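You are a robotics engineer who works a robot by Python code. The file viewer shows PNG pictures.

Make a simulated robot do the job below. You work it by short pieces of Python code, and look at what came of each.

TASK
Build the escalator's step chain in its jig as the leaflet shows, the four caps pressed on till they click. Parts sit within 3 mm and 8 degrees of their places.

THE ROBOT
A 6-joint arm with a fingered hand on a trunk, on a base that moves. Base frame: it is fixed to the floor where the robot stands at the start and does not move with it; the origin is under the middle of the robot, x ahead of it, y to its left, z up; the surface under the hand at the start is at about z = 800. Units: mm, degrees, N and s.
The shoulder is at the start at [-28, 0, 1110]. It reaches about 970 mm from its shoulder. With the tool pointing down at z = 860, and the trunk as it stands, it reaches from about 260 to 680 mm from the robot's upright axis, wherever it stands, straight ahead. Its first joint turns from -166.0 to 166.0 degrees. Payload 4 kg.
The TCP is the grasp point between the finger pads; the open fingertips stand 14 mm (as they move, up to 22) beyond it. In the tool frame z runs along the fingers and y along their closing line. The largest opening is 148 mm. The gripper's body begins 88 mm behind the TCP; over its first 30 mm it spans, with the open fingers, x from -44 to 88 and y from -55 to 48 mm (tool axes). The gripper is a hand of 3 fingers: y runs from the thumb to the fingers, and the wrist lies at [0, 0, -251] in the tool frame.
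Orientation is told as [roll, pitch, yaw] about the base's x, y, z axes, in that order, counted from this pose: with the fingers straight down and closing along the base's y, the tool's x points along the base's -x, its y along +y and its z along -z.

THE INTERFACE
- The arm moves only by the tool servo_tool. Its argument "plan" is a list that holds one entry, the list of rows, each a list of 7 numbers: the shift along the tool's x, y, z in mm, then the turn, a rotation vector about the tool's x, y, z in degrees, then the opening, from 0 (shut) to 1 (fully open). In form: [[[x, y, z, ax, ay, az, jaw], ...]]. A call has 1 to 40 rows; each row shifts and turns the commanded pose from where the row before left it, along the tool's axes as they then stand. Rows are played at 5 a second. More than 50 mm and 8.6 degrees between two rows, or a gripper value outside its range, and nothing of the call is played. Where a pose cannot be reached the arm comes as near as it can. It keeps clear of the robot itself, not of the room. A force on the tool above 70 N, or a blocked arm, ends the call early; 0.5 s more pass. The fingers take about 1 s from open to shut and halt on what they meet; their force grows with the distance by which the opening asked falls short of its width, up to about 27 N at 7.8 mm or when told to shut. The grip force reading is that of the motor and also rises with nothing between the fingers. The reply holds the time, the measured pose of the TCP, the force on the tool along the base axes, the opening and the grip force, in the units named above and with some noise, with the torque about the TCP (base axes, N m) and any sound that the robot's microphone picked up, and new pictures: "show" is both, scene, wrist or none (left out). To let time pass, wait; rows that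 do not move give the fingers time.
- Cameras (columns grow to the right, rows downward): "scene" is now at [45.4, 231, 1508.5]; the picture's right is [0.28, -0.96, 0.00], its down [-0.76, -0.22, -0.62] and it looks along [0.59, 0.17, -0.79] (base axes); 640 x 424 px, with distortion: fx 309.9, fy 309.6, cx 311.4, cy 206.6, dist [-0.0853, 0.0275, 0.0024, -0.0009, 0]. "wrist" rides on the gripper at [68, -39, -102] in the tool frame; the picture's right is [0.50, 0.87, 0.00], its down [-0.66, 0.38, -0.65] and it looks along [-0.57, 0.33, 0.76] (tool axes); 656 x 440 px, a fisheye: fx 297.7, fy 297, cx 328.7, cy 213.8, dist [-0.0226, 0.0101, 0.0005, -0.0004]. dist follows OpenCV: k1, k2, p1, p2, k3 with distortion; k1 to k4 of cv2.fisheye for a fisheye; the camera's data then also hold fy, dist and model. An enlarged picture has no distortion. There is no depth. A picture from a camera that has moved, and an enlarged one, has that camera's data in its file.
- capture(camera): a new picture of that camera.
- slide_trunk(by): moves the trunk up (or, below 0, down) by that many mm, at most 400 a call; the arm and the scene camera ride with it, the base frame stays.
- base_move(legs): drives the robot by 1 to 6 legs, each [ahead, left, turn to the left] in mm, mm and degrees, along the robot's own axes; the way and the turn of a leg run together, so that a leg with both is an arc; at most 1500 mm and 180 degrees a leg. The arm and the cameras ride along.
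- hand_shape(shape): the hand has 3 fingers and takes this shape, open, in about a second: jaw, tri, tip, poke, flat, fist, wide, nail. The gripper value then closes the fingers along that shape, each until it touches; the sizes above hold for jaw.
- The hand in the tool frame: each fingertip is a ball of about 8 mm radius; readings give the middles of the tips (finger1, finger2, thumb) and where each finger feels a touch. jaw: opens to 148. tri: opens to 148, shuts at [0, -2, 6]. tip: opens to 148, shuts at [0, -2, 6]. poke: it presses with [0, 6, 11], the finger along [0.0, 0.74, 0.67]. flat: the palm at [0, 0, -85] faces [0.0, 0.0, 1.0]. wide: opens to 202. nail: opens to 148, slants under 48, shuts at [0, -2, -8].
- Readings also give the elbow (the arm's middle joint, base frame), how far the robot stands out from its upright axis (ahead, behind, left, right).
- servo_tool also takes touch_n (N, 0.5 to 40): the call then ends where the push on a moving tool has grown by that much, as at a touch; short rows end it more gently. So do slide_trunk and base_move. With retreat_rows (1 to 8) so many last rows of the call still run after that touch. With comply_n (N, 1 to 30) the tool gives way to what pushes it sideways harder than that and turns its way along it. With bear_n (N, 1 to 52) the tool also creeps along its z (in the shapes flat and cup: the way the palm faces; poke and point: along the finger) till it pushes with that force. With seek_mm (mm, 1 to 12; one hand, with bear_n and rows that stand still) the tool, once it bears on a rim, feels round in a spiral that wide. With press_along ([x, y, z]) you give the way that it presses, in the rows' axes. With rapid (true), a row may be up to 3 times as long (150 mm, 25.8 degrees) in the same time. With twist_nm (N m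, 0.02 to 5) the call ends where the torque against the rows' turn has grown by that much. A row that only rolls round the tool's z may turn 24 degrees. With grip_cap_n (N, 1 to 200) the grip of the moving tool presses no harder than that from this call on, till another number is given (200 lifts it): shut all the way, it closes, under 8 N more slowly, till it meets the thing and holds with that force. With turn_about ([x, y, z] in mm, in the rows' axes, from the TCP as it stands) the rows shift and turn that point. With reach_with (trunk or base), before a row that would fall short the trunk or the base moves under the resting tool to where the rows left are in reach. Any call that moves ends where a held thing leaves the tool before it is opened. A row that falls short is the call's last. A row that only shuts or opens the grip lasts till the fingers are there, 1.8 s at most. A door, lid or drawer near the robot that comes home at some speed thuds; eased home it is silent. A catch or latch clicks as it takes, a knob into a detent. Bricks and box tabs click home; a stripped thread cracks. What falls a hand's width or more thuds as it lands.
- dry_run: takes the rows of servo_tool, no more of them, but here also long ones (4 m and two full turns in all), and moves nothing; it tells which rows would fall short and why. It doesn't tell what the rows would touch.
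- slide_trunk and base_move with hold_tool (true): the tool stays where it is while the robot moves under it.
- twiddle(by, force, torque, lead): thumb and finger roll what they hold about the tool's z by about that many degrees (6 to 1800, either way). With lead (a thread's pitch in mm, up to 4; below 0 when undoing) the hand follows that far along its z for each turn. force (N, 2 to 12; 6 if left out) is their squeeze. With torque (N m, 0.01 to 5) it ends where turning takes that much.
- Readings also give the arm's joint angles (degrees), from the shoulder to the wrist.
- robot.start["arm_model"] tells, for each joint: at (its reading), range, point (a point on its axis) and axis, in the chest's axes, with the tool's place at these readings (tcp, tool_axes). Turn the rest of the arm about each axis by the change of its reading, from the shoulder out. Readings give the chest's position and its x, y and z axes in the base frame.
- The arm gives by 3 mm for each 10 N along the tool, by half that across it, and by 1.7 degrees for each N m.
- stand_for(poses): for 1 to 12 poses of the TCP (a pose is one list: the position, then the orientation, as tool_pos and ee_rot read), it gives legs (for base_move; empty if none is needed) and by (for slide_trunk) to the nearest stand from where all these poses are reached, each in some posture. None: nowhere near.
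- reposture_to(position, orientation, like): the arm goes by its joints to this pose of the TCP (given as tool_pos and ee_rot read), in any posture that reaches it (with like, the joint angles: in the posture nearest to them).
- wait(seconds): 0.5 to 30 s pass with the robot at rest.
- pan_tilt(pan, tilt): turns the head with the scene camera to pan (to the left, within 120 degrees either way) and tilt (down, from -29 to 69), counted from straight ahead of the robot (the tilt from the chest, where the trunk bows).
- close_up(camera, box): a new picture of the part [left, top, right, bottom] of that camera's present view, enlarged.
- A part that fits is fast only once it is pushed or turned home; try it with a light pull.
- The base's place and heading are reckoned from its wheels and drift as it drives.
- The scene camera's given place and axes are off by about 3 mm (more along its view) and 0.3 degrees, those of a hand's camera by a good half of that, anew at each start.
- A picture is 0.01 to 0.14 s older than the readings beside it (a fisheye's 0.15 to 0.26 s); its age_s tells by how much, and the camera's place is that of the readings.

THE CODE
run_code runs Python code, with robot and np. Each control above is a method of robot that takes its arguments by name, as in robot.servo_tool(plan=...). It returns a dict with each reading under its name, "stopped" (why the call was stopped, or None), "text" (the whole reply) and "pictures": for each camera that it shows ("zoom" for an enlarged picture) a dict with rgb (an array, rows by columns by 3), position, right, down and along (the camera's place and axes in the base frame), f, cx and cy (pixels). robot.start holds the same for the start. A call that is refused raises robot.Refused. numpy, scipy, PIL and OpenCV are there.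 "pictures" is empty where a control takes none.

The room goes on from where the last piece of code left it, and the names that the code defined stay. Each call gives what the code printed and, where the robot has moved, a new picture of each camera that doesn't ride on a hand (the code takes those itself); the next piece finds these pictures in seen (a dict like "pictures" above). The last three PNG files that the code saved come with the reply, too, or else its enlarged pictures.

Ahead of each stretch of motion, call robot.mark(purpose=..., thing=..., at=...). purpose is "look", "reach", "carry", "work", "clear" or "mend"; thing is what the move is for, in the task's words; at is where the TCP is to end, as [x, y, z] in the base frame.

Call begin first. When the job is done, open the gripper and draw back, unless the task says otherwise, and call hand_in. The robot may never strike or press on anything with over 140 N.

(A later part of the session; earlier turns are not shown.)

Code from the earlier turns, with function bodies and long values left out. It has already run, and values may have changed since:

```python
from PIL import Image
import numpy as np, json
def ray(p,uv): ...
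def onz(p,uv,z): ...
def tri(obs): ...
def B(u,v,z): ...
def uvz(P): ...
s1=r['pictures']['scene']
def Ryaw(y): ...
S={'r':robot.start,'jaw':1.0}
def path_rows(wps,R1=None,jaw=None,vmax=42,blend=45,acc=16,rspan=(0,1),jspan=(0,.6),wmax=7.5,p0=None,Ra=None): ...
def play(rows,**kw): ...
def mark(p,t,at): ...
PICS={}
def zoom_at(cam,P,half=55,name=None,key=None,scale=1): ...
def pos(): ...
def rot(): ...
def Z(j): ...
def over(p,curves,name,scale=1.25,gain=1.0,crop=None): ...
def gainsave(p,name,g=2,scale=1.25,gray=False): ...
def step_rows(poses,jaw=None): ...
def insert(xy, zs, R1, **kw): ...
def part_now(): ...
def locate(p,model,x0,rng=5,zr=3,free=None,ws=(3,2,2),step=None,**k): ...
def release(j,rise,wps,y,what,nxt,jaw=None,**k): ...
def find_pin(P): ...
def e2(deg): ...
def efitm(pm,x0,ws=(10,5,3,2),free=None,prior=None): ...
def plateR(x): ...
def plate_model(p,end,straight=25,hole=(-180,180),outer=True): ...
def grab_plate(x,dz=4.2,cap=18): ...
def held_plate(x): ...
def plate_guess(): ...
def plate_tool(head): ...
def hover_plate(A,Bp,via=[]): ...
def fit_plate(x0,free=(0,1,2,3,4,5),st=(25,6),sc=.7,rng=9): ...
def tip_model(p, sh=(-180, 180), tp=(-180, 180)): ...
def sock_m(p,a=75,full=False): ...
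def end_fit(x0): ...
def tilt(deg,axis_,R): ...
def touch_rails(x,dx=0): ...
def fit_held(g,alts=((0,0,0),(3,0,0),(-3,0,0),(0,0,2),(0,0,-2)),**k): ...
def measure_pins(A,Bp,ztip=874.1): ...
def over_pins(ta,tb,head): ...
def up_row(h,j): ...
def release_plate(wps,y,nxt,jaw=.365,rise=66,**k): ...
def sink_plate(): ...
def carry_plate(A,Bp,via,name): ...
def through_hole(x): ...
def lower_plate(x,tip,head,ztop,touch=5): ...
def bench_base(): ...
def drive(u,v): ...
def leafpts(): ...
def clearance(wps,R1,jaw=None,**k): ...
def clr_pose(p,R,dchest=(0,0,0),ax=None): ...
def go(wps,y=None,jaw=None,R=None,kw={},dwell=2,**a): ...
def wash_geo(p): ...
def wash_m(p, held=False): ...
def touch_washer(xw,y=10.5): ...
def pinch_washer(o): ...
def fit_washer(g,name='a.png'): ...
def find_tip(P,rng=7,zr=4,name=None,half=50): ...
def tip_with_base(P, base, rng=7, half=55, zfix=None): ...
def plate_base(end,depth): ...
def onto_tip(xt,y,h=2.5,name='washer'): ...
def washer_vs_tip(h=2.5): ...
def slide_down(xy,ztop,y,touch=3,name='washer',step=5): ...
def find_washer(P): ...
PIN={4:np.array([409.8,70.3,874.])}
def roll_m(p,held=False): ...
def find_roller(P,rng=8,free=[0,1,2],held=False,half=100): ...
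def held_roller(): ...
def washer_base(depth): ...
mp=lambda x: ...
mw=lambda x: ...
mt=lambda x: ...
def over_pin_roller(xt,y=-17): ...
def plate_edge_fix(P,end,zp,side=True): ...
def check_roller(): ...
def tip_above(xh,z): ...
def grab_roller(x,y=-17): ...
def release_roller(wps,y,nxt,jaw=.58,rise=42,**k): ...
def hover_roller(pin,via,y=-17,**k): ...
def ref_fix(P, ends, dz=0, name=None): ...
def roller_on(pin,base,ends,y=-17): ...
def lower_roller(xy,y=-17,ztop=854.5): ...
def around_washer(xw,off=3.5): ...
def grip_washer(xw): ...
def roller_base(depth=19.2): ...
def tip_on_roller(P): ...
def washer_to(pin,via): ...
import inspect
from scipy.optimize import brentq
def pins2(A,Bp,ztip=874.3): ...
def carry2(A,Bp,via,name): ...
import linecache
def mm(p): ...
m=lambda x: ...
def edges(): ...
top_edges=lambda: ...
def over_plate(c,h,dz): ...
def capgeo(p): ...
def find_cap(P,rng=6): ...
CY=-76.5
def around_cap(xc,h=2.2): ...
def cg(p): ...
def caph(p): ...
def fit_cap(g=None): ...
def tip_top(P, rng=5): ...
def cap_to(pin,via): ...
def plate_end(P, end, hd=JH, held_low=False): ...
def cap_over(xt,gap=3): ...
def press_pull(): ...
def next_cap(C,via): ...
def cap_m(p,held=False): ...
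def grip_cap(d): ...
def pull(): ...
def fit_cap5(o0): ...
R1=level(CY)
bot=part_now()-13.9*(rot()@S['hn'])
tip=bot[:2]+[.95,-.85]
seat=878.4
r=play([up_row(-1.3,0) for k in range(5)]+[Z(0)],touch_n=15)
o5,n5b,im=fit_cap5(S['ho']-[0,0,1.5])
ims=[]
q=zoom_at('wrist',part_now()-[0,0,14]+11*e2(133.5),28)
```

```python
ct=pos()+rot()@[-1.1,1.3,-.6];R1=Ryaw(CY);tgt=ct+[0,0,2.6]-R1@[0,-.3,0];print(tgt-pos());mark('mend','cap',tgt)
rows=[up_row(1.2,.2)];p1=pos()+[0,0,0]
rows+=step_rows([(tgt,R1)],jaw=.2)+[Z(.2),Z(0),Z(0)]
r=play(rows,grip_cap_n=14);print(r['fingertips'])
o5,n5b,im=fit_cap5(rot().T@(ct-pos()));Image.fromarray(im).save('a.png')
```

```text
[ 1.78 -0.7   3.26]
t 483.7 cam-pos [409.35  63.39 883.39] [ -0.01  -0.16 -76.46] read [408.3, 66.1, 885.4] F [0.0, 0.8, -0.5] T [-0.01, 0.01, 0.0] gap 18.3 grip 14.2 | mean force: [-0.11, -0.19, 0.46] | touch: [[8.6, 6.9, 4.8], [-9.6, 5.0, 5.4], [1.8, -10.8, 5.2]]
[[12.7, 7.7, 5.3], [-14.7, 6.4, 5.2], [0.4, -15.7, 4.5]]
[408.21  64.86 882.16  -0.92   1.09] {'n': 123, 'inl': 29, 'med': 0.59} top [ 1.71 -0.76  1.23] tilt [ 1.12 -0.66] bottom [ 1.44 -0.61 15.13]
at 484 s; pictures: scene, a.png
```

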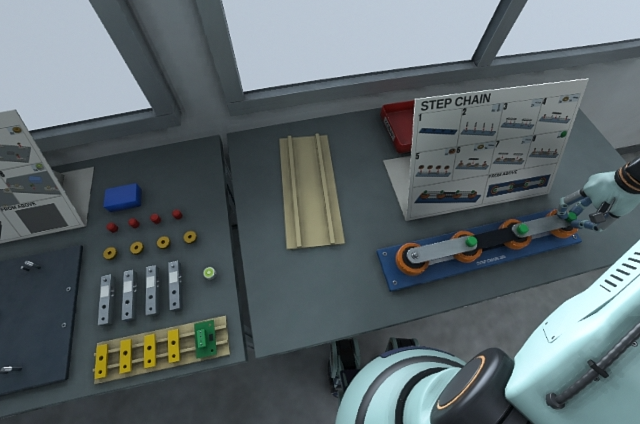

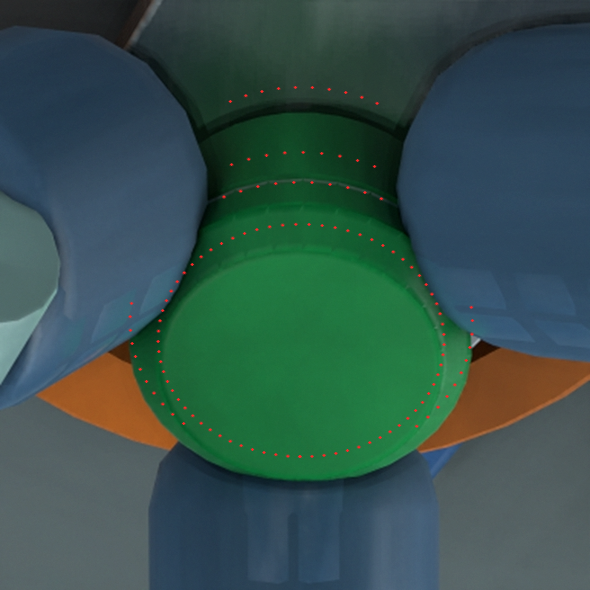

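```python
o,im=fit_cap(pos()+rot()@[0,0,1.5]);o5,n5b,im=fit_cap5(o);S['ho']=o5.copy()
mark('work','cap',pos()-[0,0,2])
r=play([up_row(-1.4,0) for k in range(6)]+[Z(0)]*2,touch_n=18);print(r['fingertips'])
o5,n5b,im2=fit_cap5(o5-[0,0,.5]);Image.fromarray(np.hstack([im,im2])).save('a.png')
```

```text
cap [409.15  63.81 882.95] {'n': 122, 'inl': 79, 'med': 0.63} in hand [ 0.46 -0.09  0.44] touch mean [0.27 0.37 5.13]
[409.31  63.64 882.65  -0.46   0.6 ] {'n': 123, 'inl': 85, 'med': 0.42} top [0.25 0.02 0.74] tilt [ 0.53 -0.32] bottom [ 0.12  0.1  14.64]
t 485.5 cam-pos [408.61  62.5  880.06] [  0.15  -0.14 -76.46] read [408.6, 66.0, 881.1] F [0.4, 1.5, 11.9] T [0.12, -0.05, 0.0] gap 18.5 grip 14.2 | mean force: [0.17, 0.8, 11.28] | touch: [[9.7, 5.0, 8.0], [-10.4, 5.4, 6.3], [0.3, -11.1, 4.8]] | heard: snap
[[13.2, 8.5, 5.0], [-14.7, 6.4, 5.2], [0.4, -15.7, 4.5]]
[408.45  62.66 880.51   1.71   0.28] {'n': 123, 'inl': 94, 'med': 0.4} top [ 0.19 -0.12 -0.45] tilt [-0.26  1.87] bottom [ 0.26 -0.57 13.44]
at 486 s; pictures: scene, a.png
```

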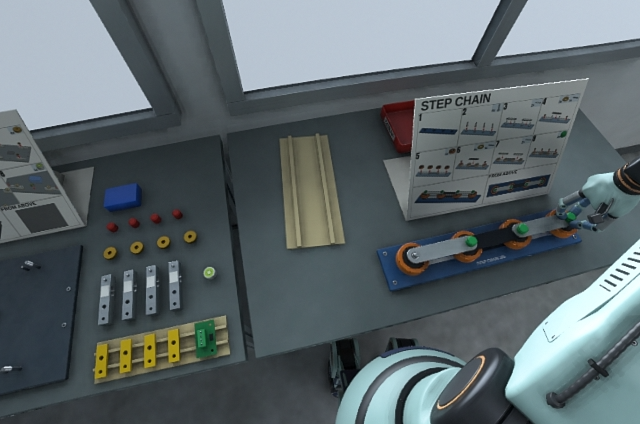

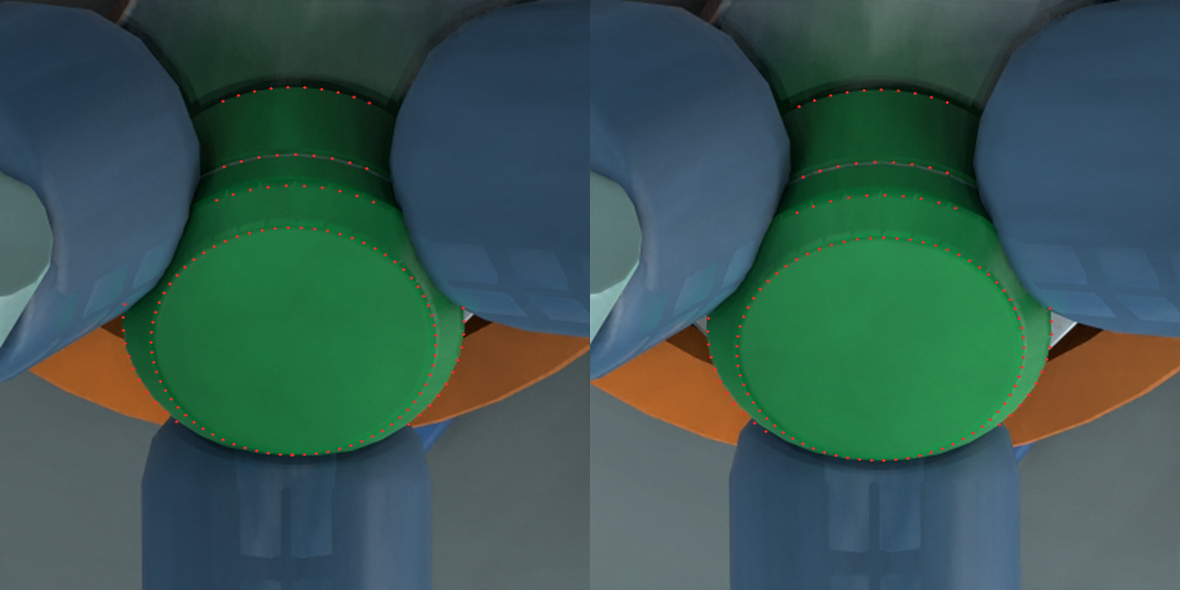

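```python
mark('work','cap',pos()+[0,0,4])
r=play([up_row(2.2,0),up_row(2.2,0),up_row(1.6,0)]);f0=r['force'][2]
r=play([up_row(1.1,0),up_row(1.1,0),up_row(1.1,0),Z(0),Z(0)],touch_n=max(f0,0)+4.5);print(f0,r['force'])
o5,n5b,im2=fit_cap5(o5+[0,0,1.2]);Image.fromarray(im2).save('a.png')
```

```text
t 487.2 cam-pos [410.14  61.53 881.2 ] [  0.06  -0.05 -76.55] read [408.0, 65.2, 883.4] F [0.5, 1.1, -0.5] T [0.01, -0.02, -0.02] gap 18.4 grip 14.6 | touch: [[9.9, 6.0, 4.5], [-9.0, 5.8, 5.4], [0.4, -10.8, 4.6]]
t 488.3 cam-pos [409.18  62.56 883.81] [  0.06  -0.05 -76.41] read [409.1, 65.5, 883.7] F [-0.5, 1.0, 0.0] T [0.02, -0.03, 0.01] gap 18.0 grip 13.9 | mean force: [-0.76, 1.28, -0.73] | touch: [[9.6, 6.5, 5.2], [-8.1, 6.3, 5.5], [0.9, -10.4, 4.5]]
-0.5 [-0.5, 1.0, 0.0]
[407.67  64.56 885.37  -1.35  -1.59] {'n': 123, 'inl': 47, 'med': 0.74} top [ 2.3  -1.   -1.57] tilt [-1.28 -1.62] bottom [ 2.61 -0.6  12.32]
at 488 s; pictures: scene, a.png
```

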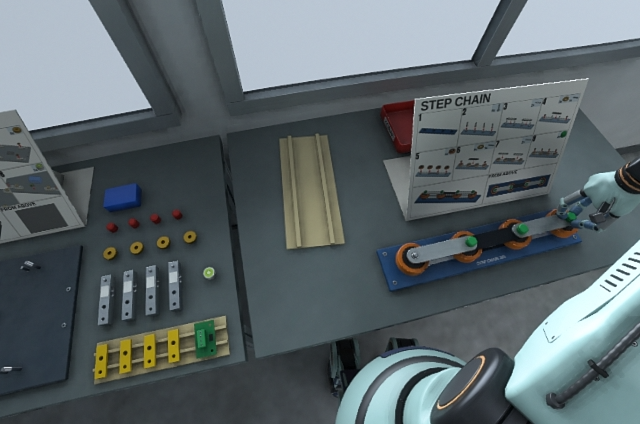

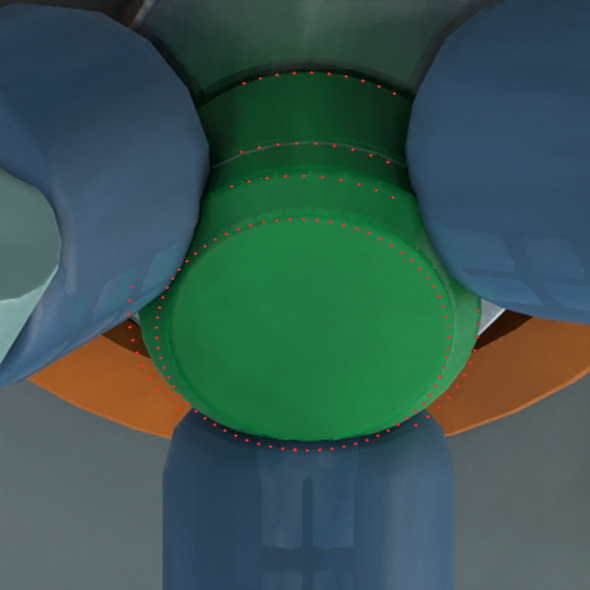

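```python
r=play([up_row(1.2,0),up_row(1.2,0),up_row(1.0,0),Z(0),Z(0)],touch_n=4);print(r['force'])
q=zoom_at('wrist',part_now()-[0,0,5],42,'a.png')
```

```text
t 489.6 cam-pos [407.76  63.97 885.25] [  0.01  -0.11 -76.47] read [407.6, 66.0, 885.7] F [-0.1, 0.0, -6.6] T [0.03, 0.02, 0.0] gap 18.0 grip 13.9 | touch: [[10.0, 6.9, 5.8], [-8.7, 5.8, 4.4], [1.1, -11.4, 5.1]] | stopped in row 4: the force on the tool changed by as much as was asked; the commanded pose now lies on the row's line, as far along as the tool got
[-0.1, 0.0, -6.6]
at 490 s; pictures: scene, a.png
```

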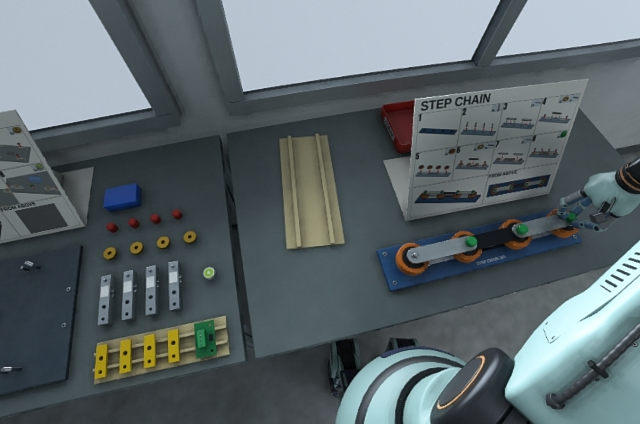

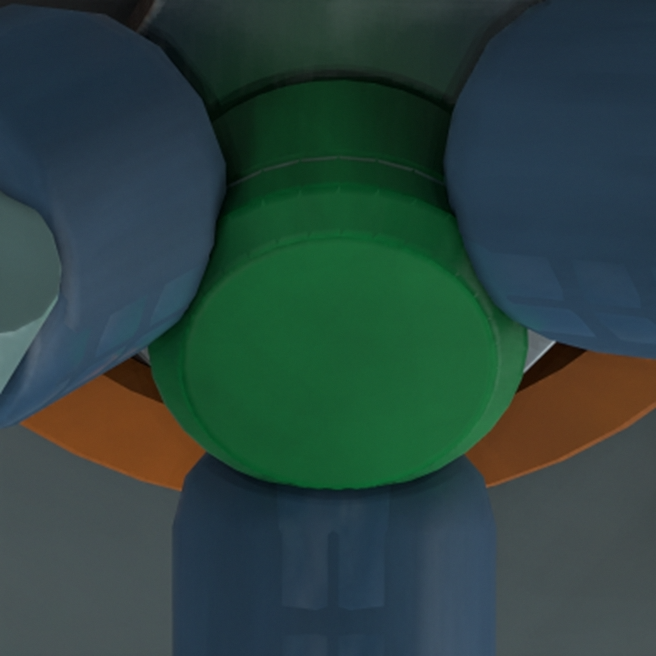

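```python
sc=robot.capture(camera='scene')['pictures']['scene'];SC1=sc
old=dict(sc);old['position']=np.array(sc['position'])+np.array([118.1-72.3,242-463.6,0])
print('bench corners',uvz(onz(old,(622,260),798.5)),uvz(onz(old,(497,90),798.5)),'back edge',uvz(onz(sc,(228,135),798.5)),'front',uvz(onz(sc,(255,357),798.5)))
print('wheels on floor',[uvz(onz(sc,u,100)) for u in [(330,340),(360,340),(385,340),(420,338)]])
print(list(PICS.keys()));print(S['r']['stands out'],bench_base())
Image.fromarray(sc['rgb']).resize((1280,848)).save('a.png')
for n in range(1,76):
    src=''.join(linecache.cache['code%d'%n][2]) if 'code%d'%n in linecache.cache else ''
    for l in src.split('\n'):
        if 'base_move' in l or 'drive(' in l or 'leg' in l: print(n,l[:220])
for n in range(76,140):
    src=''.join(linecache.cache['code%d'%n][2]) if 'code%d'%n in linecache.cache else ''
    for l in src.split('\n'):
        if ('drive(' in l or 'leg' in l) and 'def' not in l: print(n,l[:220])
```

```text
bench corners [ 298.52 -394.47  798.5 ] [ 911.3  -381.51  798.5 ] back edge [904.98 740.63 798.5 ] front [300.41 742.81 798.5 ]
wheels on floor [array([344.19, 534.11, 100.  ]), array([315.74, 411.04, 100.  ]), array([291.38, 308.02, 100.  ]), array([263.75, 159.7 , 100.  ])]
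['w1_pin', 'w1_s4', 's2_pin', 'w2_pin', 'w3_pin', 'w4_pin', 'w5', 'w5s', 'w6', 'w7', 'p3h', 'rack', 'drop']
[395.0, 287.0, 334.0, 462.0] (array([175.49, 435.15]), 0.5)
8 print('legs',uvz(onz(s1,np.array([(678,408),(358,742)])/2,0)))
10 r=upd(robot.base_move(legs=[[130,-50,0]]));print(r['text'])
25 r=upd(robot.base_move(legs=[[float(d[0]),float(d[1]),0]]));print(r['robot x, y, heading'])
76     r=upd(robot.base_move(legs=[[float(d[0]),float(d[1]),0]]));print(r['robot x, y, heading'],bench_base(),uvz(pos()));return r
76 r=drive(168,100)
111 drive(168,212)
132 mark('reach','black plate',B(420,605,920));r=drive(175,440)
at 490 s; pictures: a.png
```

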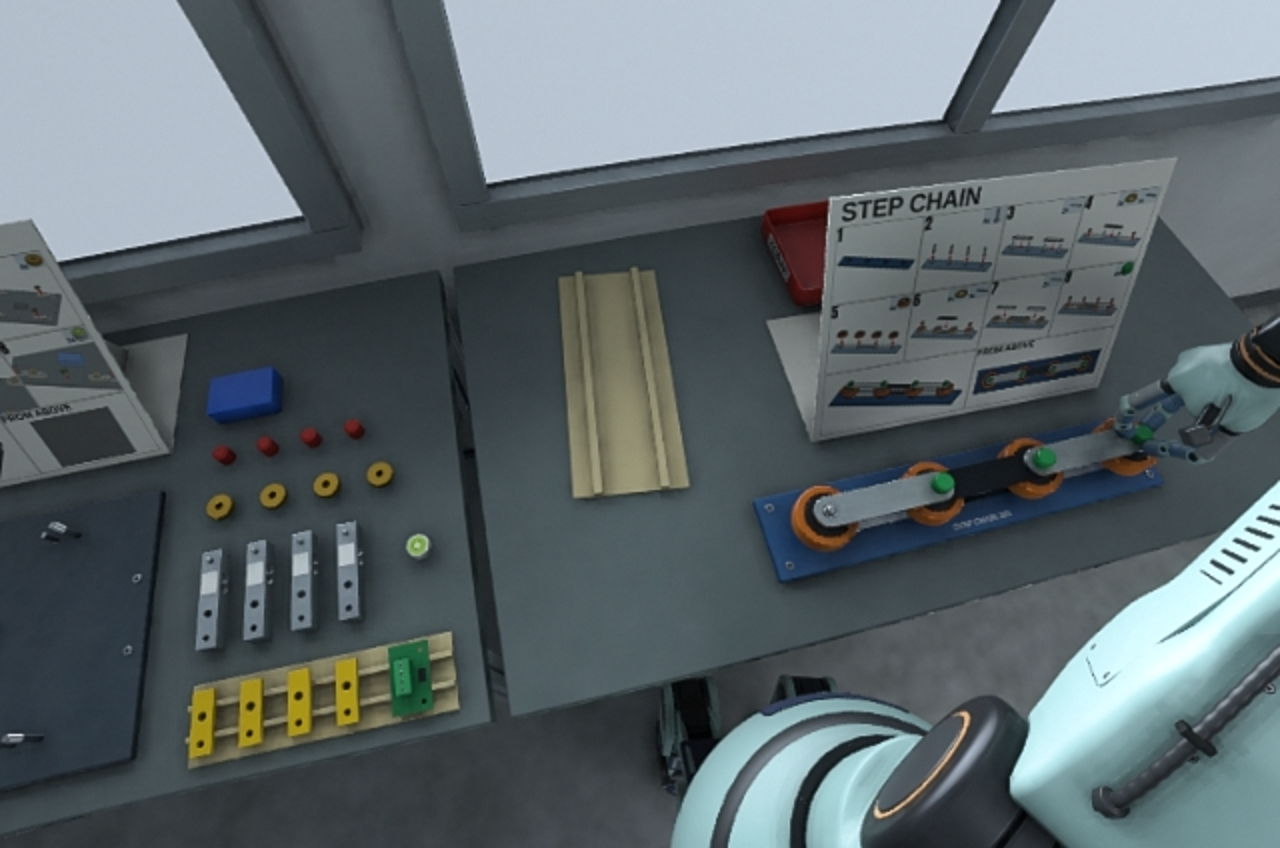

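```python
try: print('legs',uvz(onz(s1,np.array([(678,408),(358,742)])/2,0)))
except Exception as e: print(e)
p0=pos()-[0,0,4];S['jaw']=.22;P=B(480,200,930);kw=dict(blend=40,vmax=40,acc=11)
o=clearance([p0+[0,0,42],P],Ryaw(CY),.22,**kw);assert o[:,:4].min()>15
mark('clear','cap',P);r=play([up_row(-2.2,0),up_row(-1.8,0),Z(.22)]+path_rows([p0+[0,0,42],P],Ryaw(CY),.22,p0=p0,**kw))
q=zoom_at('scene',PIN[4]-[0,0,5],16,'a.png')
mark('reach','cap',B(490,-205,930));r=drive(185,28)
SC2=robot.capture(camera='scene')['pictures']['scene'];Image.fromarray(SC2['rgb']).resize((1280,848)).save('b.png')
```

```text
legs [[ 350.7  -368.85    0.  ]
 [ 361.23  701.34    0.  ]]
rows 10 min forearm, wrist, fingers, camera [176.55  93.42  74.69 167.27] elbow 94.0 121.0
t 493.6 cam-pos [423.22 303.53 930.75] [ -0.03  -0.14 -76.46] read [422.3, 305.1, 930.9] F [-0.3, -0.3, 0.6] T [0.02, -0.01, 0.01] gap 33.4 grip 0.1 | 
t 497.6 cam-pos [520.95 -83.36 929.67] [  0.12  -0.07 -76.83] read [521.4, -80.4, 929.7] F [0.2, -0.9, -0.8] T [0.01, -0.01, 0.01] gap 33.4 grip 0.1 | 
[166.6, 82.8, 0.1] (array([181.03,  42.89]), 0.1) [ 488.5  -199.26  929.67]
at 498 s; pictures: scene, a.png, b.png
```

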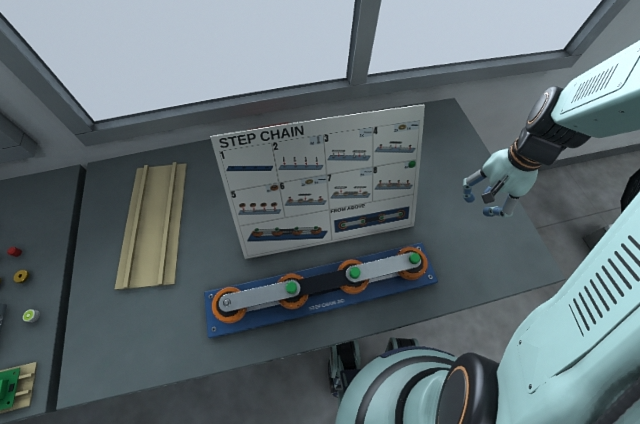

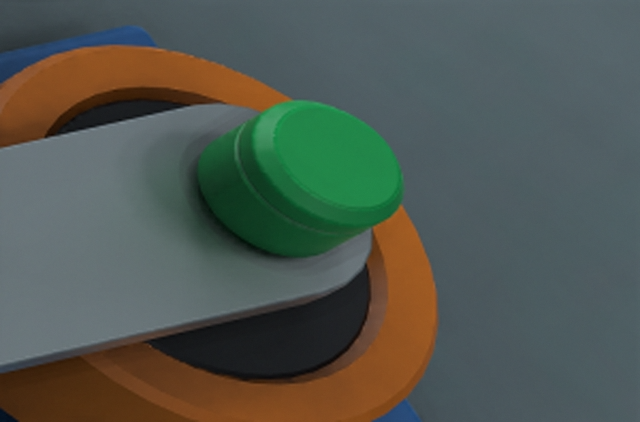

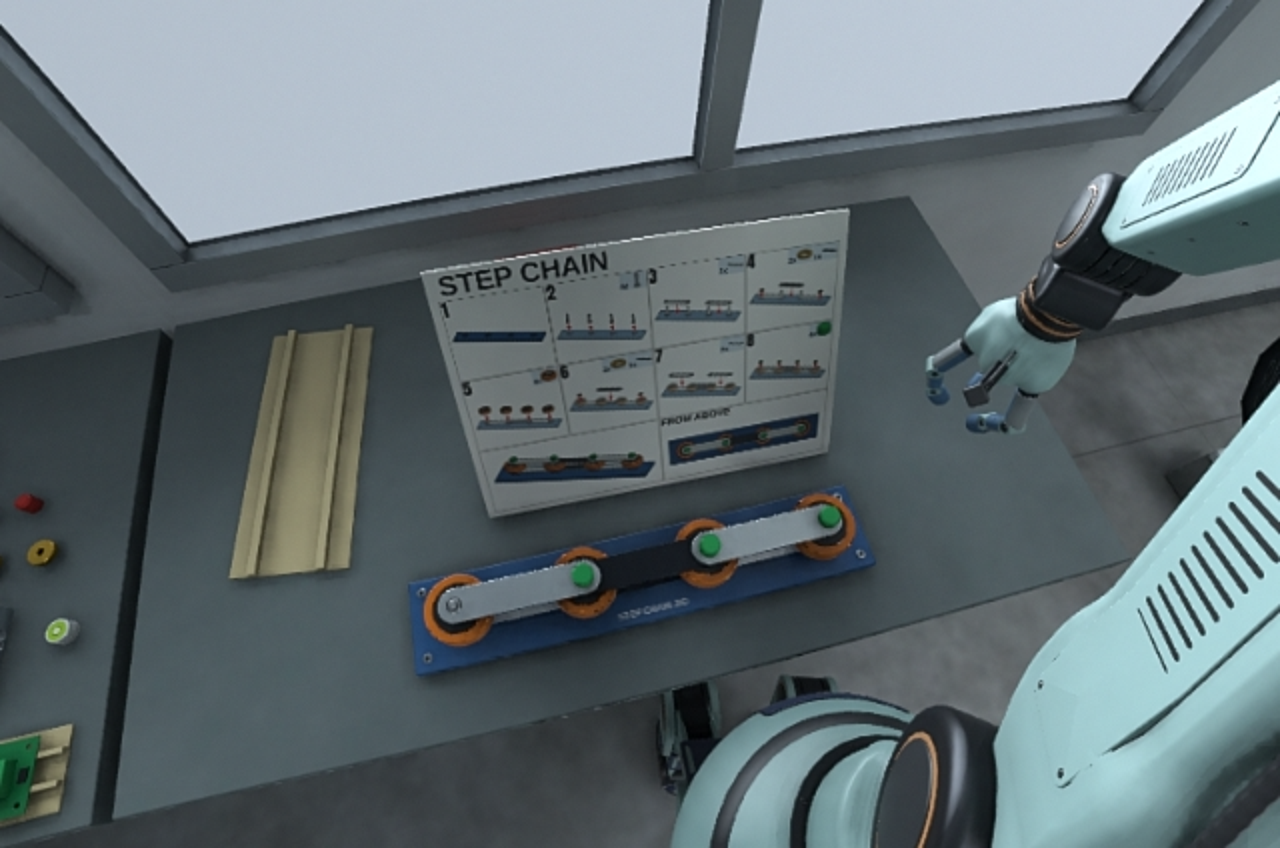

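```python
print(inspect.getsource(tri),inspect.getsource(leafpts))
h=lambda *u:(np.array(u,float)+.5)/2-.5
for nm,u,zz in [('pin1',h(452,605),874),('cap2',h(582,573),879),('cap3',h(709,543),879),('cap4',h(829,514),879),('bl',h(490,517),798.5),('br',h(827,453),798.5),('tl',h(421,273),1062),('tr',h(849,209),1062)]:
    print(nm,uvz(onz(SC2,u,zz)-[4.5,1.1,0]))
print({k:uvz(v) for k,v in PIN.items()})
def tri2(a,ua,b,ub):
    o1,o2=np.array(a['position']),np.array(b['position']);d1,d2=ray(a,ua)[0],ray(b,ub)[0];t=np.linalg.lstsq(np.c_[d1,-d2],o2-o1,rcond=None)[0];return (o1+d1*t[0]+o2+d2*t[1])/2
print('mullion foot',uvz(tri2(SC1,h(956,133),SC2,h(701,170))),'tr',uvz(tri2(SC1,h(1176,158),SC2,h(849,209))),'tl',uvz(tri2(SC1,h(829,197),SC2,h(421,273))))
C4=B(842,-42,812.5)
for wps in ([B(560,-212,905),B(725,-208,893),B(825,-110,870),C4+[0,0,34]],):
    o=clearance(wps,Ryaw(CY),.22,blend=45,vmax=42,acc=11);print(o.round(0)[::2])
print(clr_pose(C4+[0,0,1],Ryaw(CY)))
```

```text
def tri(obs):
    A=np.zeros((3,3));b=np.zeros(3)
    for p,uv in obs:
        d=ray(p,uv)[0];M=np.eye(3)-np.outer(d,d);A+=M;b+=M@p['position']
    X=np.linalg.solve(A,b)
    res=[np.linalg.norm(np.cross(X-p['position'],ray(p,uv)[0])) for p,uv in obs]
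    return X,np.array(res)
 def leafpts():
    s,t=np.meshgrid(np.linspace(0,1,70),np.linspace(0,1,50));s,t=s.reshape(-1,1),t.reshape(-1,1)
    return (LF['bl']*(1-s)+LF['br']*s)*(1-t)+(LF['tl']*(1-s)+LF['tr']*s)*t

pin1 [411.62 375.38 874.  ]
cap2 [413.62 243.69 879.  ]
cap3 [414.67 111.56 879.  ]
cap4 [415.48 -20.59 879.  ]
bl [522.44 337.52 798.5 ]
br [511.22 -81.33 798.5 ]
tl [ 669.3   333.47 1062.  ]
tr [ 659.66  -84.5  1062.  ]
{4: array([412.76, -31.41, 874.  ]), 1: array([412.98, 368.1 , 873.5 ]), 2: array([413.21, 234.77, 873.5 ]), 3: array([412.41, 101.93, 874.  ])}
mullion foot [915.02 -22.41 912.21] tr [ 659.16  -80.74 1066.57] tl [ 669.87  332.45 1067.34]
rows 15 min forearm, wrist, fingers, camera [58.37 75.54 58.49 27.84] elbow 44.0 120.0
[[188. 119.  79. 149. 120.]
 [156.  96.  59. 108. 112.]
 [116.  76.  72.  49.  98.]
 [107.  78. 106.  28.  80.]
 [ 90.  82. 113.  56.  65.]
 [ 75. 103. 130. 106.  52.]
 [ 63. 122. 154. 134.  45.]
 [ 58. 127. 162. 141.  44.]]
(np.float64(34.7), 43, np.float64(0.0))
at 498 s; pictures: none, as the robot has not moved
```

```python
C4=B(842,-38,812.5);P=C4+[-4,0,34];wps=[B(560,-214,905),B(725,-210,893),B(818,-110,870),P];kw=dict(blend=45,vmax=42,acc=10)
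o=clearance(wps,Ryaw(CY),.22,**kw);assert o[:,:4].min()>20
mark('reach','cap',P);r=go(wps,y=CY,jaw=.22,**kw)
xc,i=find_cap(C4,9);print(xc[:3]-C4);Image.fromarray(S['w']['rgb']).save('b.png');zoom_at('scene',B(760,-40,1080),70,'c.png')
```

```text
rows 15 min forearm, wrist, fingers, camera [59.98 77.61 59.41 29.65] elbow 47.0 120.0
t 501.1 cam-pos [824.41 153.16 845.5 ] [ -0.15  -0.33 -76.34] read [822.6, 156.2, 846.3] F [0.7, 0.4, 0.7] T [-0.04, -0.04, 0.03] gap 33.4 grip 0.1 | mean force: [-0.13, 0.06, -0.4]
cap [831.51 153.24 812.68   0.     0.  ] {'n': 178, 'inl': 104, 'med': 0.36} [844.6  -39.21 812.68]
[ 2.81 -0.59  0.18]
at 501 s; pictures: scene, a.png, b.png, c.png
```

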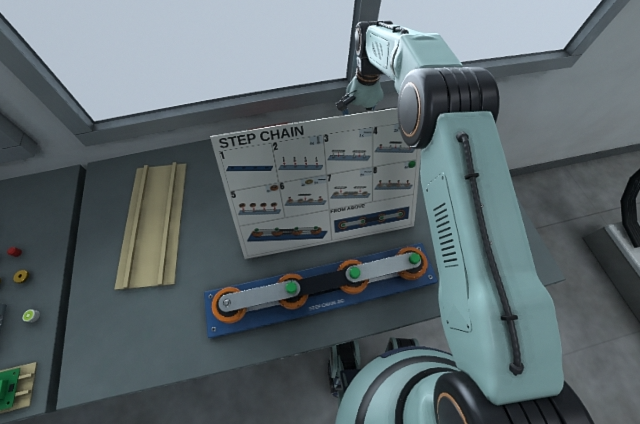

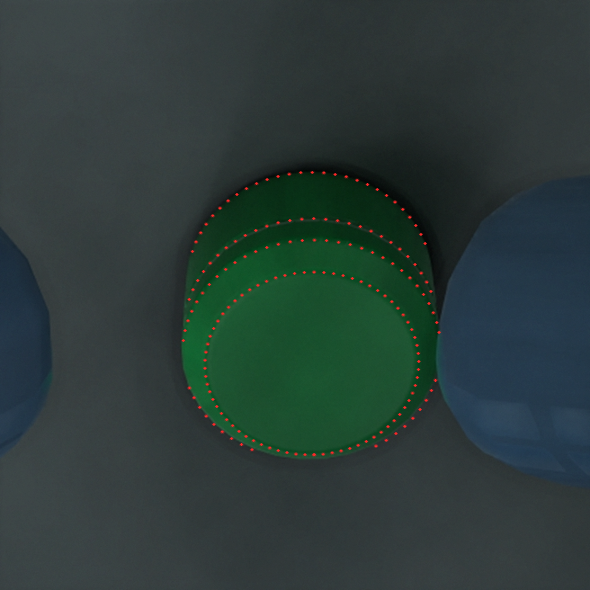

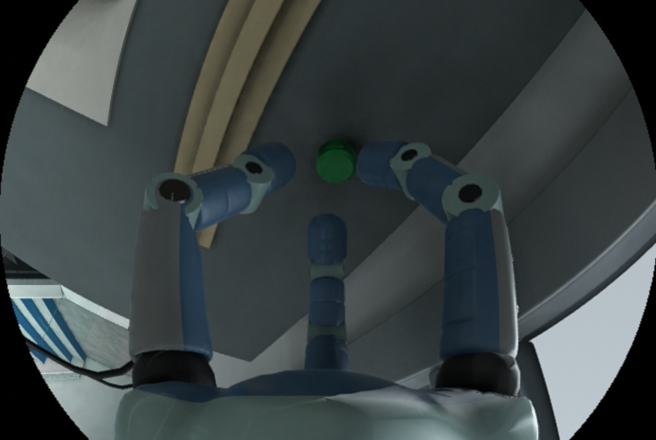

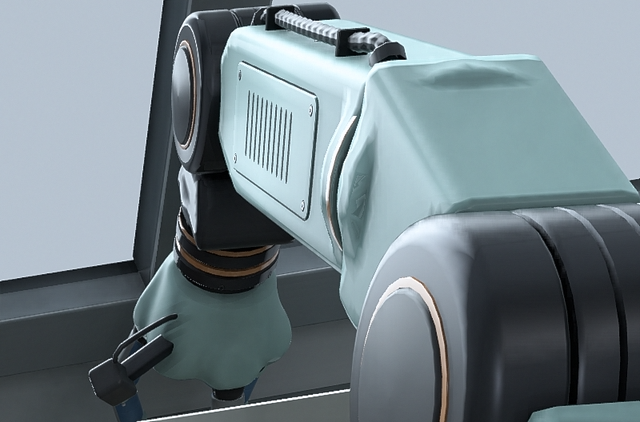

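```python
print(clr_pose(xc[:3]+[0,0,2],Ryaw(CY)))
xc,o=around_cap(xc,h=2.6);print(S['r']['joint angles'])
```

```text
(np.float64(34.9), 42, np.float64(0.0))
t 503.4 cam-pos [832.62 153.49 815.15] [  0.03   0.3  -76.27] read [830.3, 155.1, 815.7] F [0.2, -0.4, -0.2] T [-0.03, -0.02, 0.0] gap 33.4 grip 0.1 | mean force: [0.19, 0.18, -0.24]
[[21.0, 12.9, 6.0], [-20.6, 11.9, 6.0], [0.1, -24.2, 5.4]]
cap [831.09 153.62 813.19   0.     0.  ] {'n': 148, 'inl': 83, 'med': 0.45} in tool [ 0.48 -1.45  1.97]
[-5.9, 64.9, 0.0, 42.6, -0.8, 64.3, -7.3]
at 503 s; pictures: scene, a.png
```

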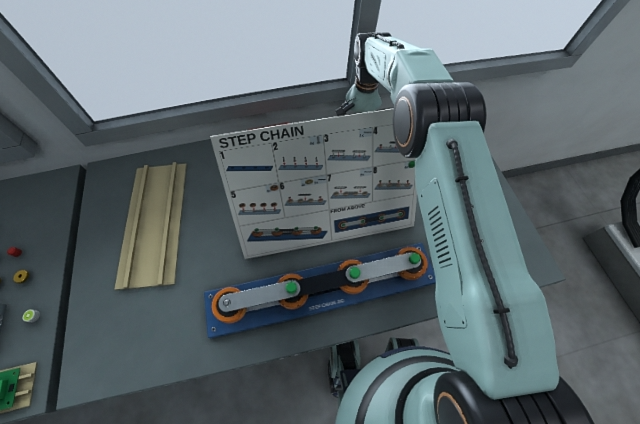

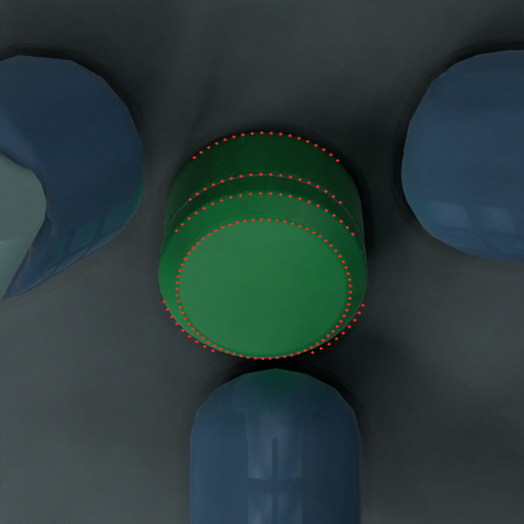

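```python
o=grip_cap([.4,-1.0,-2.0]);o5,n5,im=fit_cap5(o);Image.fromarray(im).save('a.png')
```

```text
t 504.9 cam-pos [831.24 152.48 817.52] [  0.03   0.25 -76.29] read [830.8, 155.9, 817.2] F [-0.9, -0.5, -0.8] T [0.01, -0.02, 0.0] gap 16.5 grip 12.1 | mean force: [-0.18, -0.03, 0.25] | touch: [[8.7, 6.2, 6.3], [-9.8, 5.5, 6.2], [-0.1, -11.0, 5.6]]
[[12.9, 7.2, 5.6], [-14.2, 7.8, 6.1], [0.3, -15.8, 6.3]]
t 505.7 cam-pos [831.44 152.51 831.56] [  0.     0.28 -76.31] read [830.0, 154.3, 832.1] F [-0.3, 0.6, -0.8] T [0.0, -0.02, 0.0] gap 16.6 grip 11.7 | touch: [[9.2, 6.1, 6.1], [-9.8, 5.7, 5.6], [0.1, -11.2, 5.3]]
[[12.9, 7.2, 5.6], [-14.2, 7.8, 6.1], [0.3, -15.8, 6.3]]
cap [831.89 152.06 827.96] {'n': 122, 'inl': 74, 'med': 0.49} in hand [-0.56  0.33  3.59] touch mean [-0.17  0.2   5.67]
[831.89 152.1  828.07   0.26  -0.53] {'n': 123, 'inl': 77, 'med': 0.5} top [-0.52  0.33  3.49] tilt [-0.3   0.13] bottom [-0.45  0.3  17.39]
at 506 s; pictures: scene, c.png, a.png
```

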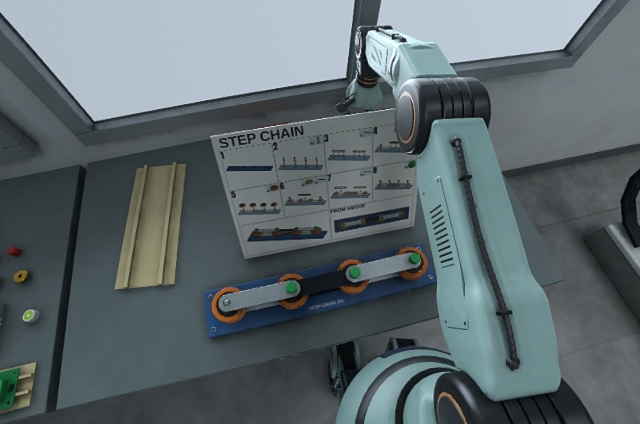

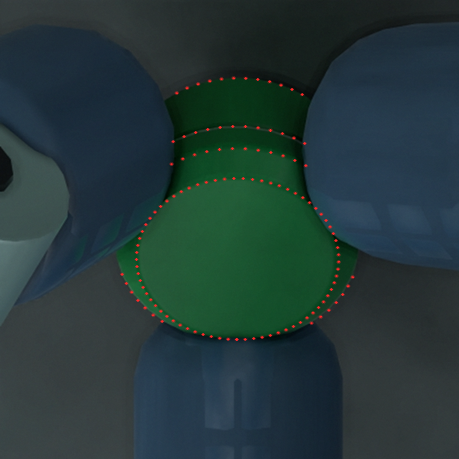

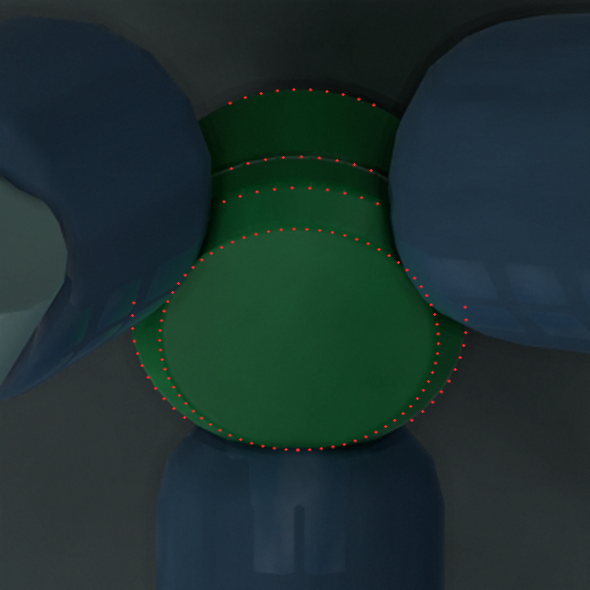

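```python
S['ho']=o5.copy();S['hn']=np.array([0,0,-1.]);PIN[1]=B(412.3,375.4,874)
def cap_to(pin,via,up=36):
    R1=Ryaw(CY);tgt=pin+[0,0,42]-R1@S['ho'];mark('carry','cap',tgt);wps=[pos()+[0,0,up]]+via+[tgt];kw=dict(blend=45,vmax=40,acc=10)
    o=clearance(wps,R1,**kw);assert o[:,:4].min()>20 and o[:,4].max()<144;r=go(wps,R=R1,**kw);assert r['stopped'] is None;print(r['fingertips'])
    o,im=fit_cap();xt,im2=tip_top(pin,7);Image.fromarray(np.hstack([im,im2])).save('a.png');return o,xt
o,xt=cap_to(PIN[1],[B(812,-115,876),B(725,-212,893),B(555,-214,912),B(462,-110,930),B(455,290,930)],up=28);print(PIN[1]);Image.fromarray(S['w']['rgb']).save('b.png')
```

```text
rows 30 min forearm, wrist, fingers, camera [52.5  79.3  43.8  30.48] elbow 43.0 141.0
t 512.2 cam-pos [315.9  463.23 917.96] [  0.12   0.18 -76.78] read [316.2, 466.2, 918.4] F [0.6, -0.1, 0.4] T [-0.05, -0.04, 0.01] gap 17.1 grip 11.8 | mean force: [-0.43, -0.19, -0.19] | touch: [[9.8, 5.9, 5.5], [-10.2, 5.8, 5.9], [0.3, -10.5, 6.1]]
[[12.1, 8.8, 4.8], [-14.7, 8.3, 4.9], [-0.1, -14.6, 5.0]]
cap [316.7  463.47 914.86] {'n': 122, 'inl': 68, 'med': 0.52} in hand [0.04 0.83 3.1 ] touch mean [-0.03  0.4   5.83]
tip [314.01 458.64 874.  ] {'n': 168, 'inl': 96, 'med': 0.62}
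[316.49 459.08 874.  ]
at 512 s; pictures: scene, a.png, b.png
```

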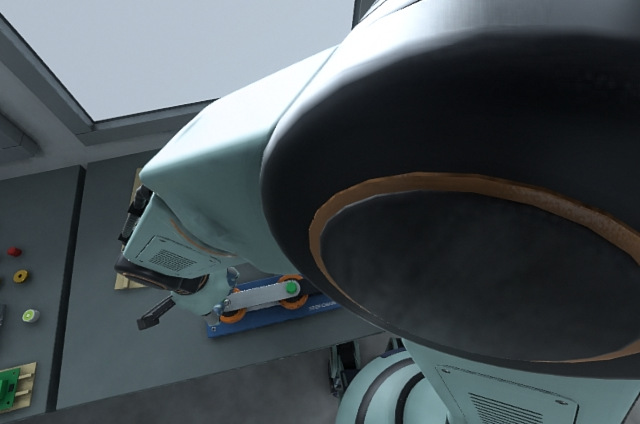

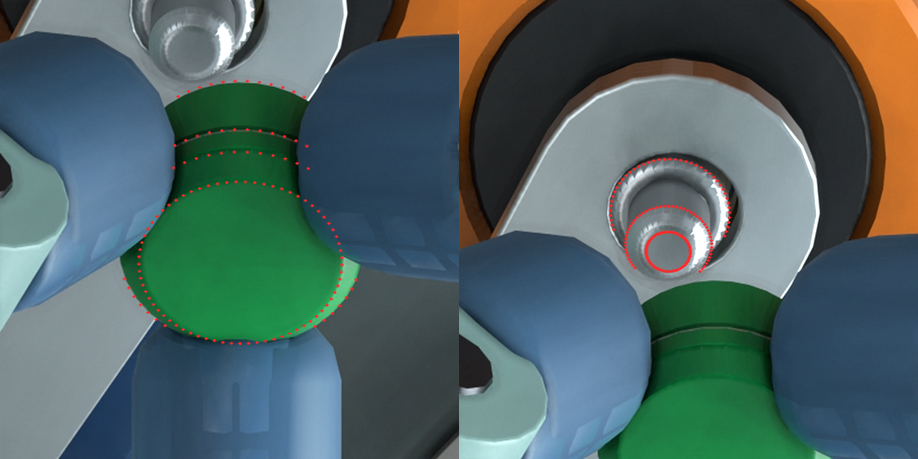

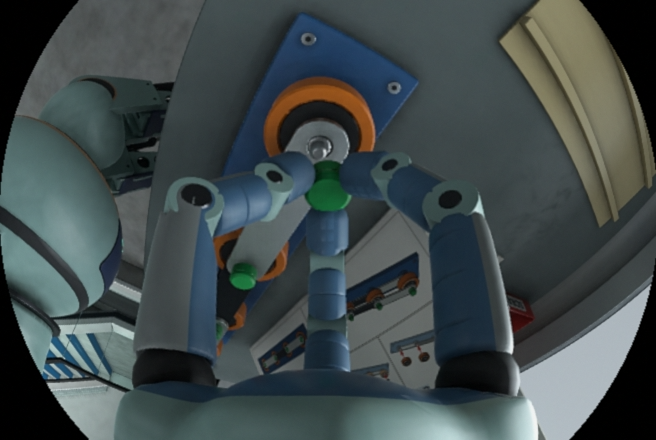

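```python
o5,n5,im0=fit_cap5(o);xh,im=plate_end(xt,1)
g=xt-133.33*e2(103.2)+[0,0,5];zb=zoom_at('wrist',g-[0,0,5],40);m=cap_m(zb);xb,i=locate(zb,m,np.r_[g,0,0],5,0);print(xb,i)
cam=np.array(S['w']['position']);al=lambda P,z:cam+(P-cam)*(z-cam[2])/(P[2]-cam[2])
zt=brentq(lambda z:np.linalg.norm((al(xt,z)-al(xb[:3],z+5.0))[:2])-133.33,860,890);print('tip',al(xt,zt),'cap 2',al(xb[:3],zt+5),'hole at that level',al(xh[:3],zt-8.85))
Image.fromarray(np.hstack([im,over(zb,m(xb),None,.7,1.3)])).save('a.png');Image.fromarray(im0).save('b.png')
```

```text
[317.08 463.15 914.12  -0.69   0.73] {'n': 123, 'inl': 82, 'med': 0.33} top [-0.36  1.12  3.84] tilt [ 1.05 -0.39] bottom [-0.61  1.22 17.74]
plate hole [314.59 458.95 864.66] {'n': 79, 'inl': 77, 'med': 0.29}
[344.99 328.16 879.     0.     0.  ] {'n': 178, 'inl': 106, 'med': 0.79}
tip [313.72 458.99 874.8 ] cap 2 [344.52 329.27 879.8 ] hole at that level [314.15 459.48 865.95]
at 512 s; pictures: a.png, b.png
```

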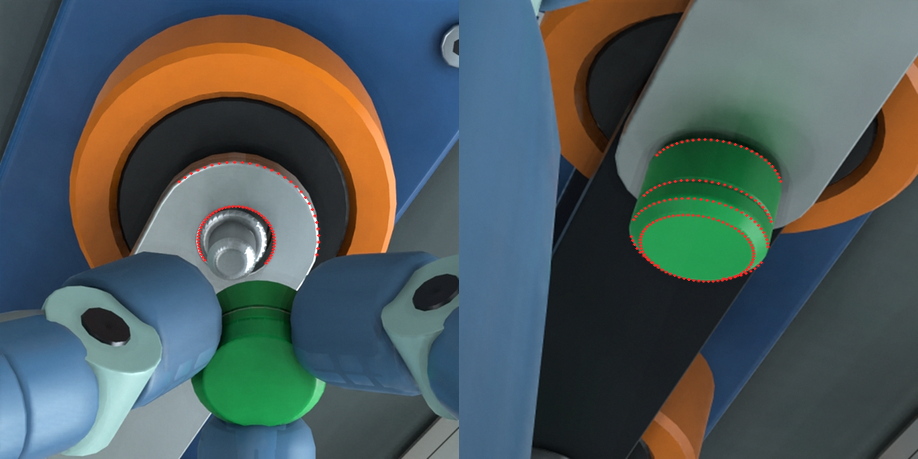

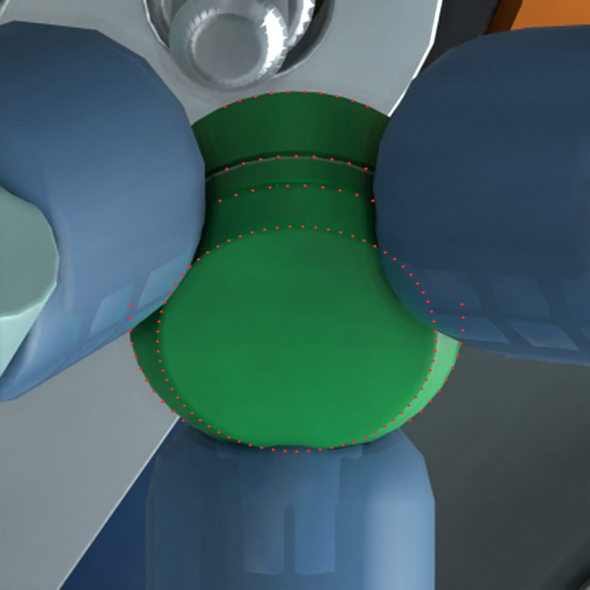

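```python
S['ho']=np.array([-.2,1.0,3.5]);xt=np.array([313.75,458.95,874.7]);hole0=al(xh[:3],865.85);cap20=al(xb[:3],879.7);rd0=np.array(S['r']['tool_pos']);cp0=pos()
cap_over(xt)
o5,n5,im0=fit_cap5(S['ho']);xh2,im=plate_end(xt,1,held_low=True)
zb=zoom_at('wrist',cap20-[0,0,5],40);m=cap_m(zb);xb2,i=locate(zb,m,np.r_[cap20,0,0],4,0);print(xb2,i)
cam=np.array(S['w']['position']);L=np.linalg.norm((hole0-cap20)[:2])
zt=brentq(lambda z:np.linalg.norm((al(xh2[:3],z-8.85)-al(xb2[:3],z+5.0))[:2])-L,860,890);tip=al(xh2[:3],zt-8.85)+xt-hole0
print('tip now',tip,'cap',part_now(),'off',tip-part_now(),'| by the arm',xt-(cp0+np.array(S['r']['tool_pos'])-rd0+part_now()-pos()))
Image.fromarray(np.hstack([im,over(zb,m(xb2),None,.7,1.3)])).save('a.png');Image.fromarray(im0).save('b.png')
```

```text
t 513.5 cam-pos [314.83 459.63 896.95] [ -0.09  -0.33 -76.7 ] read [313.4, 463.1, 897.0] F [-0.1, 0.1, 0.1] T [0.02, -0.04, -0.01] gap 16.9 grip 12.0 | mean force: [0.39, 0.06, -0.18] | touch: [[9.2, 5.6, 6.2], [-9.5, 6.8, 4.9], [0.2, -10.8, 5.9]]
[316.03 459.65 893.13  -0.73   1.35] {'n': 123, 'inl': 83, 'med': 0.33} top [-0.24  1.17  3.82] tilt [ 1.15 -0.5 ] bottom [-0.52  1.29 17.71]
plate hole [315.29 460.17 868.52] {'n': 59, 'inl': 48, 'med': 0.31}
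[347.29 327.44 879.7    0.     0.  ] {'n': 178, 'inl': 87, 'med': 0.87}
tip now [315.53 458.96 875.77] cap [315.85 459.65 893.45] off [ -0.32  -0.69 -17.68] | by the arm [ -0.37  -1.2  -18.36]
at 514 s; pictures: scene, a.png, b.png
```

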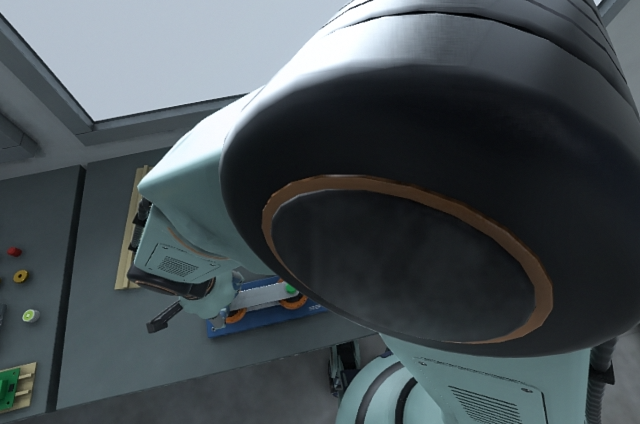

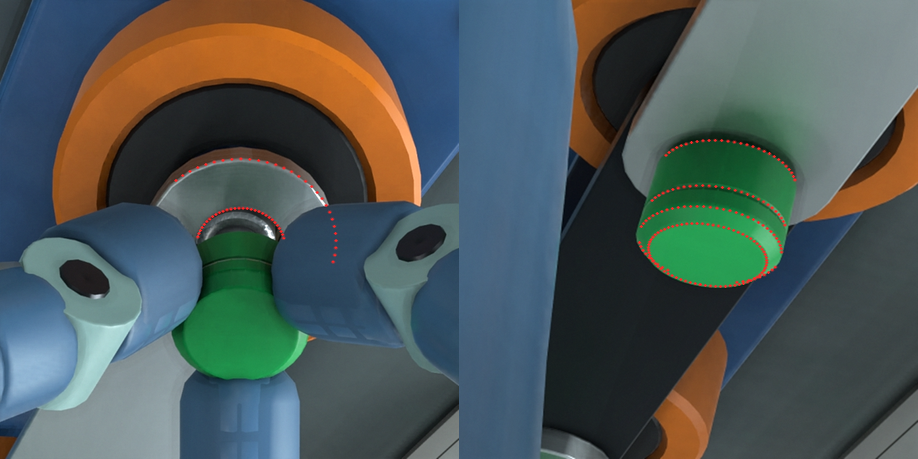

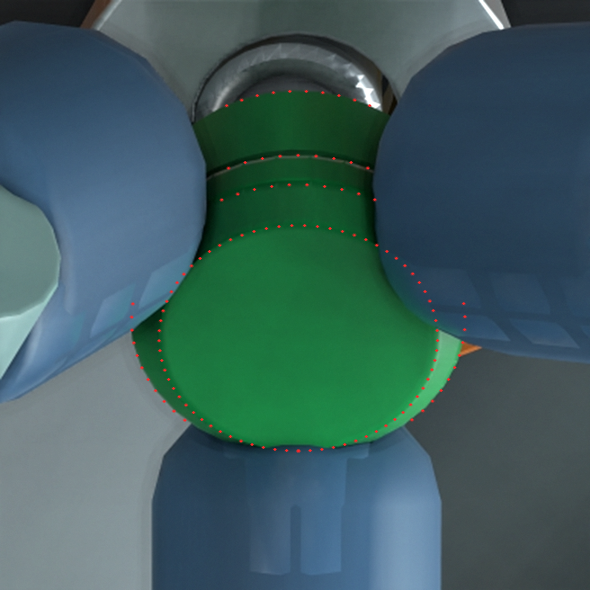

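```python
tipxy=part_now()[:2]+[-.4,-.6];seat=880.6;R1=Ryaw(CY);mark('work','cap',np.r_[tipxy,seat]-R1@S['ho'])
rows=step_rows([(np.r_[tipxy,seat+h]-R1@S['ho'],R1) for h in (11.5,10,8,6,4.5,3,1.5,0,-1.5,-3,-4.5)])+[Z(0)]*2
r=play(rows,touch_n=14);print('cap top over seat',part_now()[2]-seat,r['fingertips'])
o5,n5,im=fit_cap5(S['ho']-[0,0,1]);q=zoom_at('wrist',part_now()-[0,0,12],75);Image.fromarray(np.hstack([im,over(q,[],None,.9,1)])).save('a.png')
```

```text
t 516.4 cam-pos [312.86 459.31 883.6 ] [  0.01   0.42 -76.35] read [312.5, 461.5, 883.7] F [0.0, -1.7, 12.0] T [0.01, 0.01, -0.01] gap 17.2 grip 12.1 | mean force: [0.04, -0.28, 12.51] | touch: [[8.0, 6.0, 6.1], [-9.5, 7.4, 5.4], [-0.8, -10.2, 6.1]] | heard: snap
cap top over seat -0.5020477384099422 [[11.0, 7.4, 4.5], [-14.2, 8.9, 4.9], [-0.1, -14.6, 5.0]]
[313.97 459.3  881.4    0.43  -0.26] {'n': 123, 'inl': 84, 'med': 0.38} top [-0.29  1.07  2.2 ] tilt [0.06 0.37] bottom [-0.31  0.98 16.1 ]
at 516 s; pictures: scene, a.png
```

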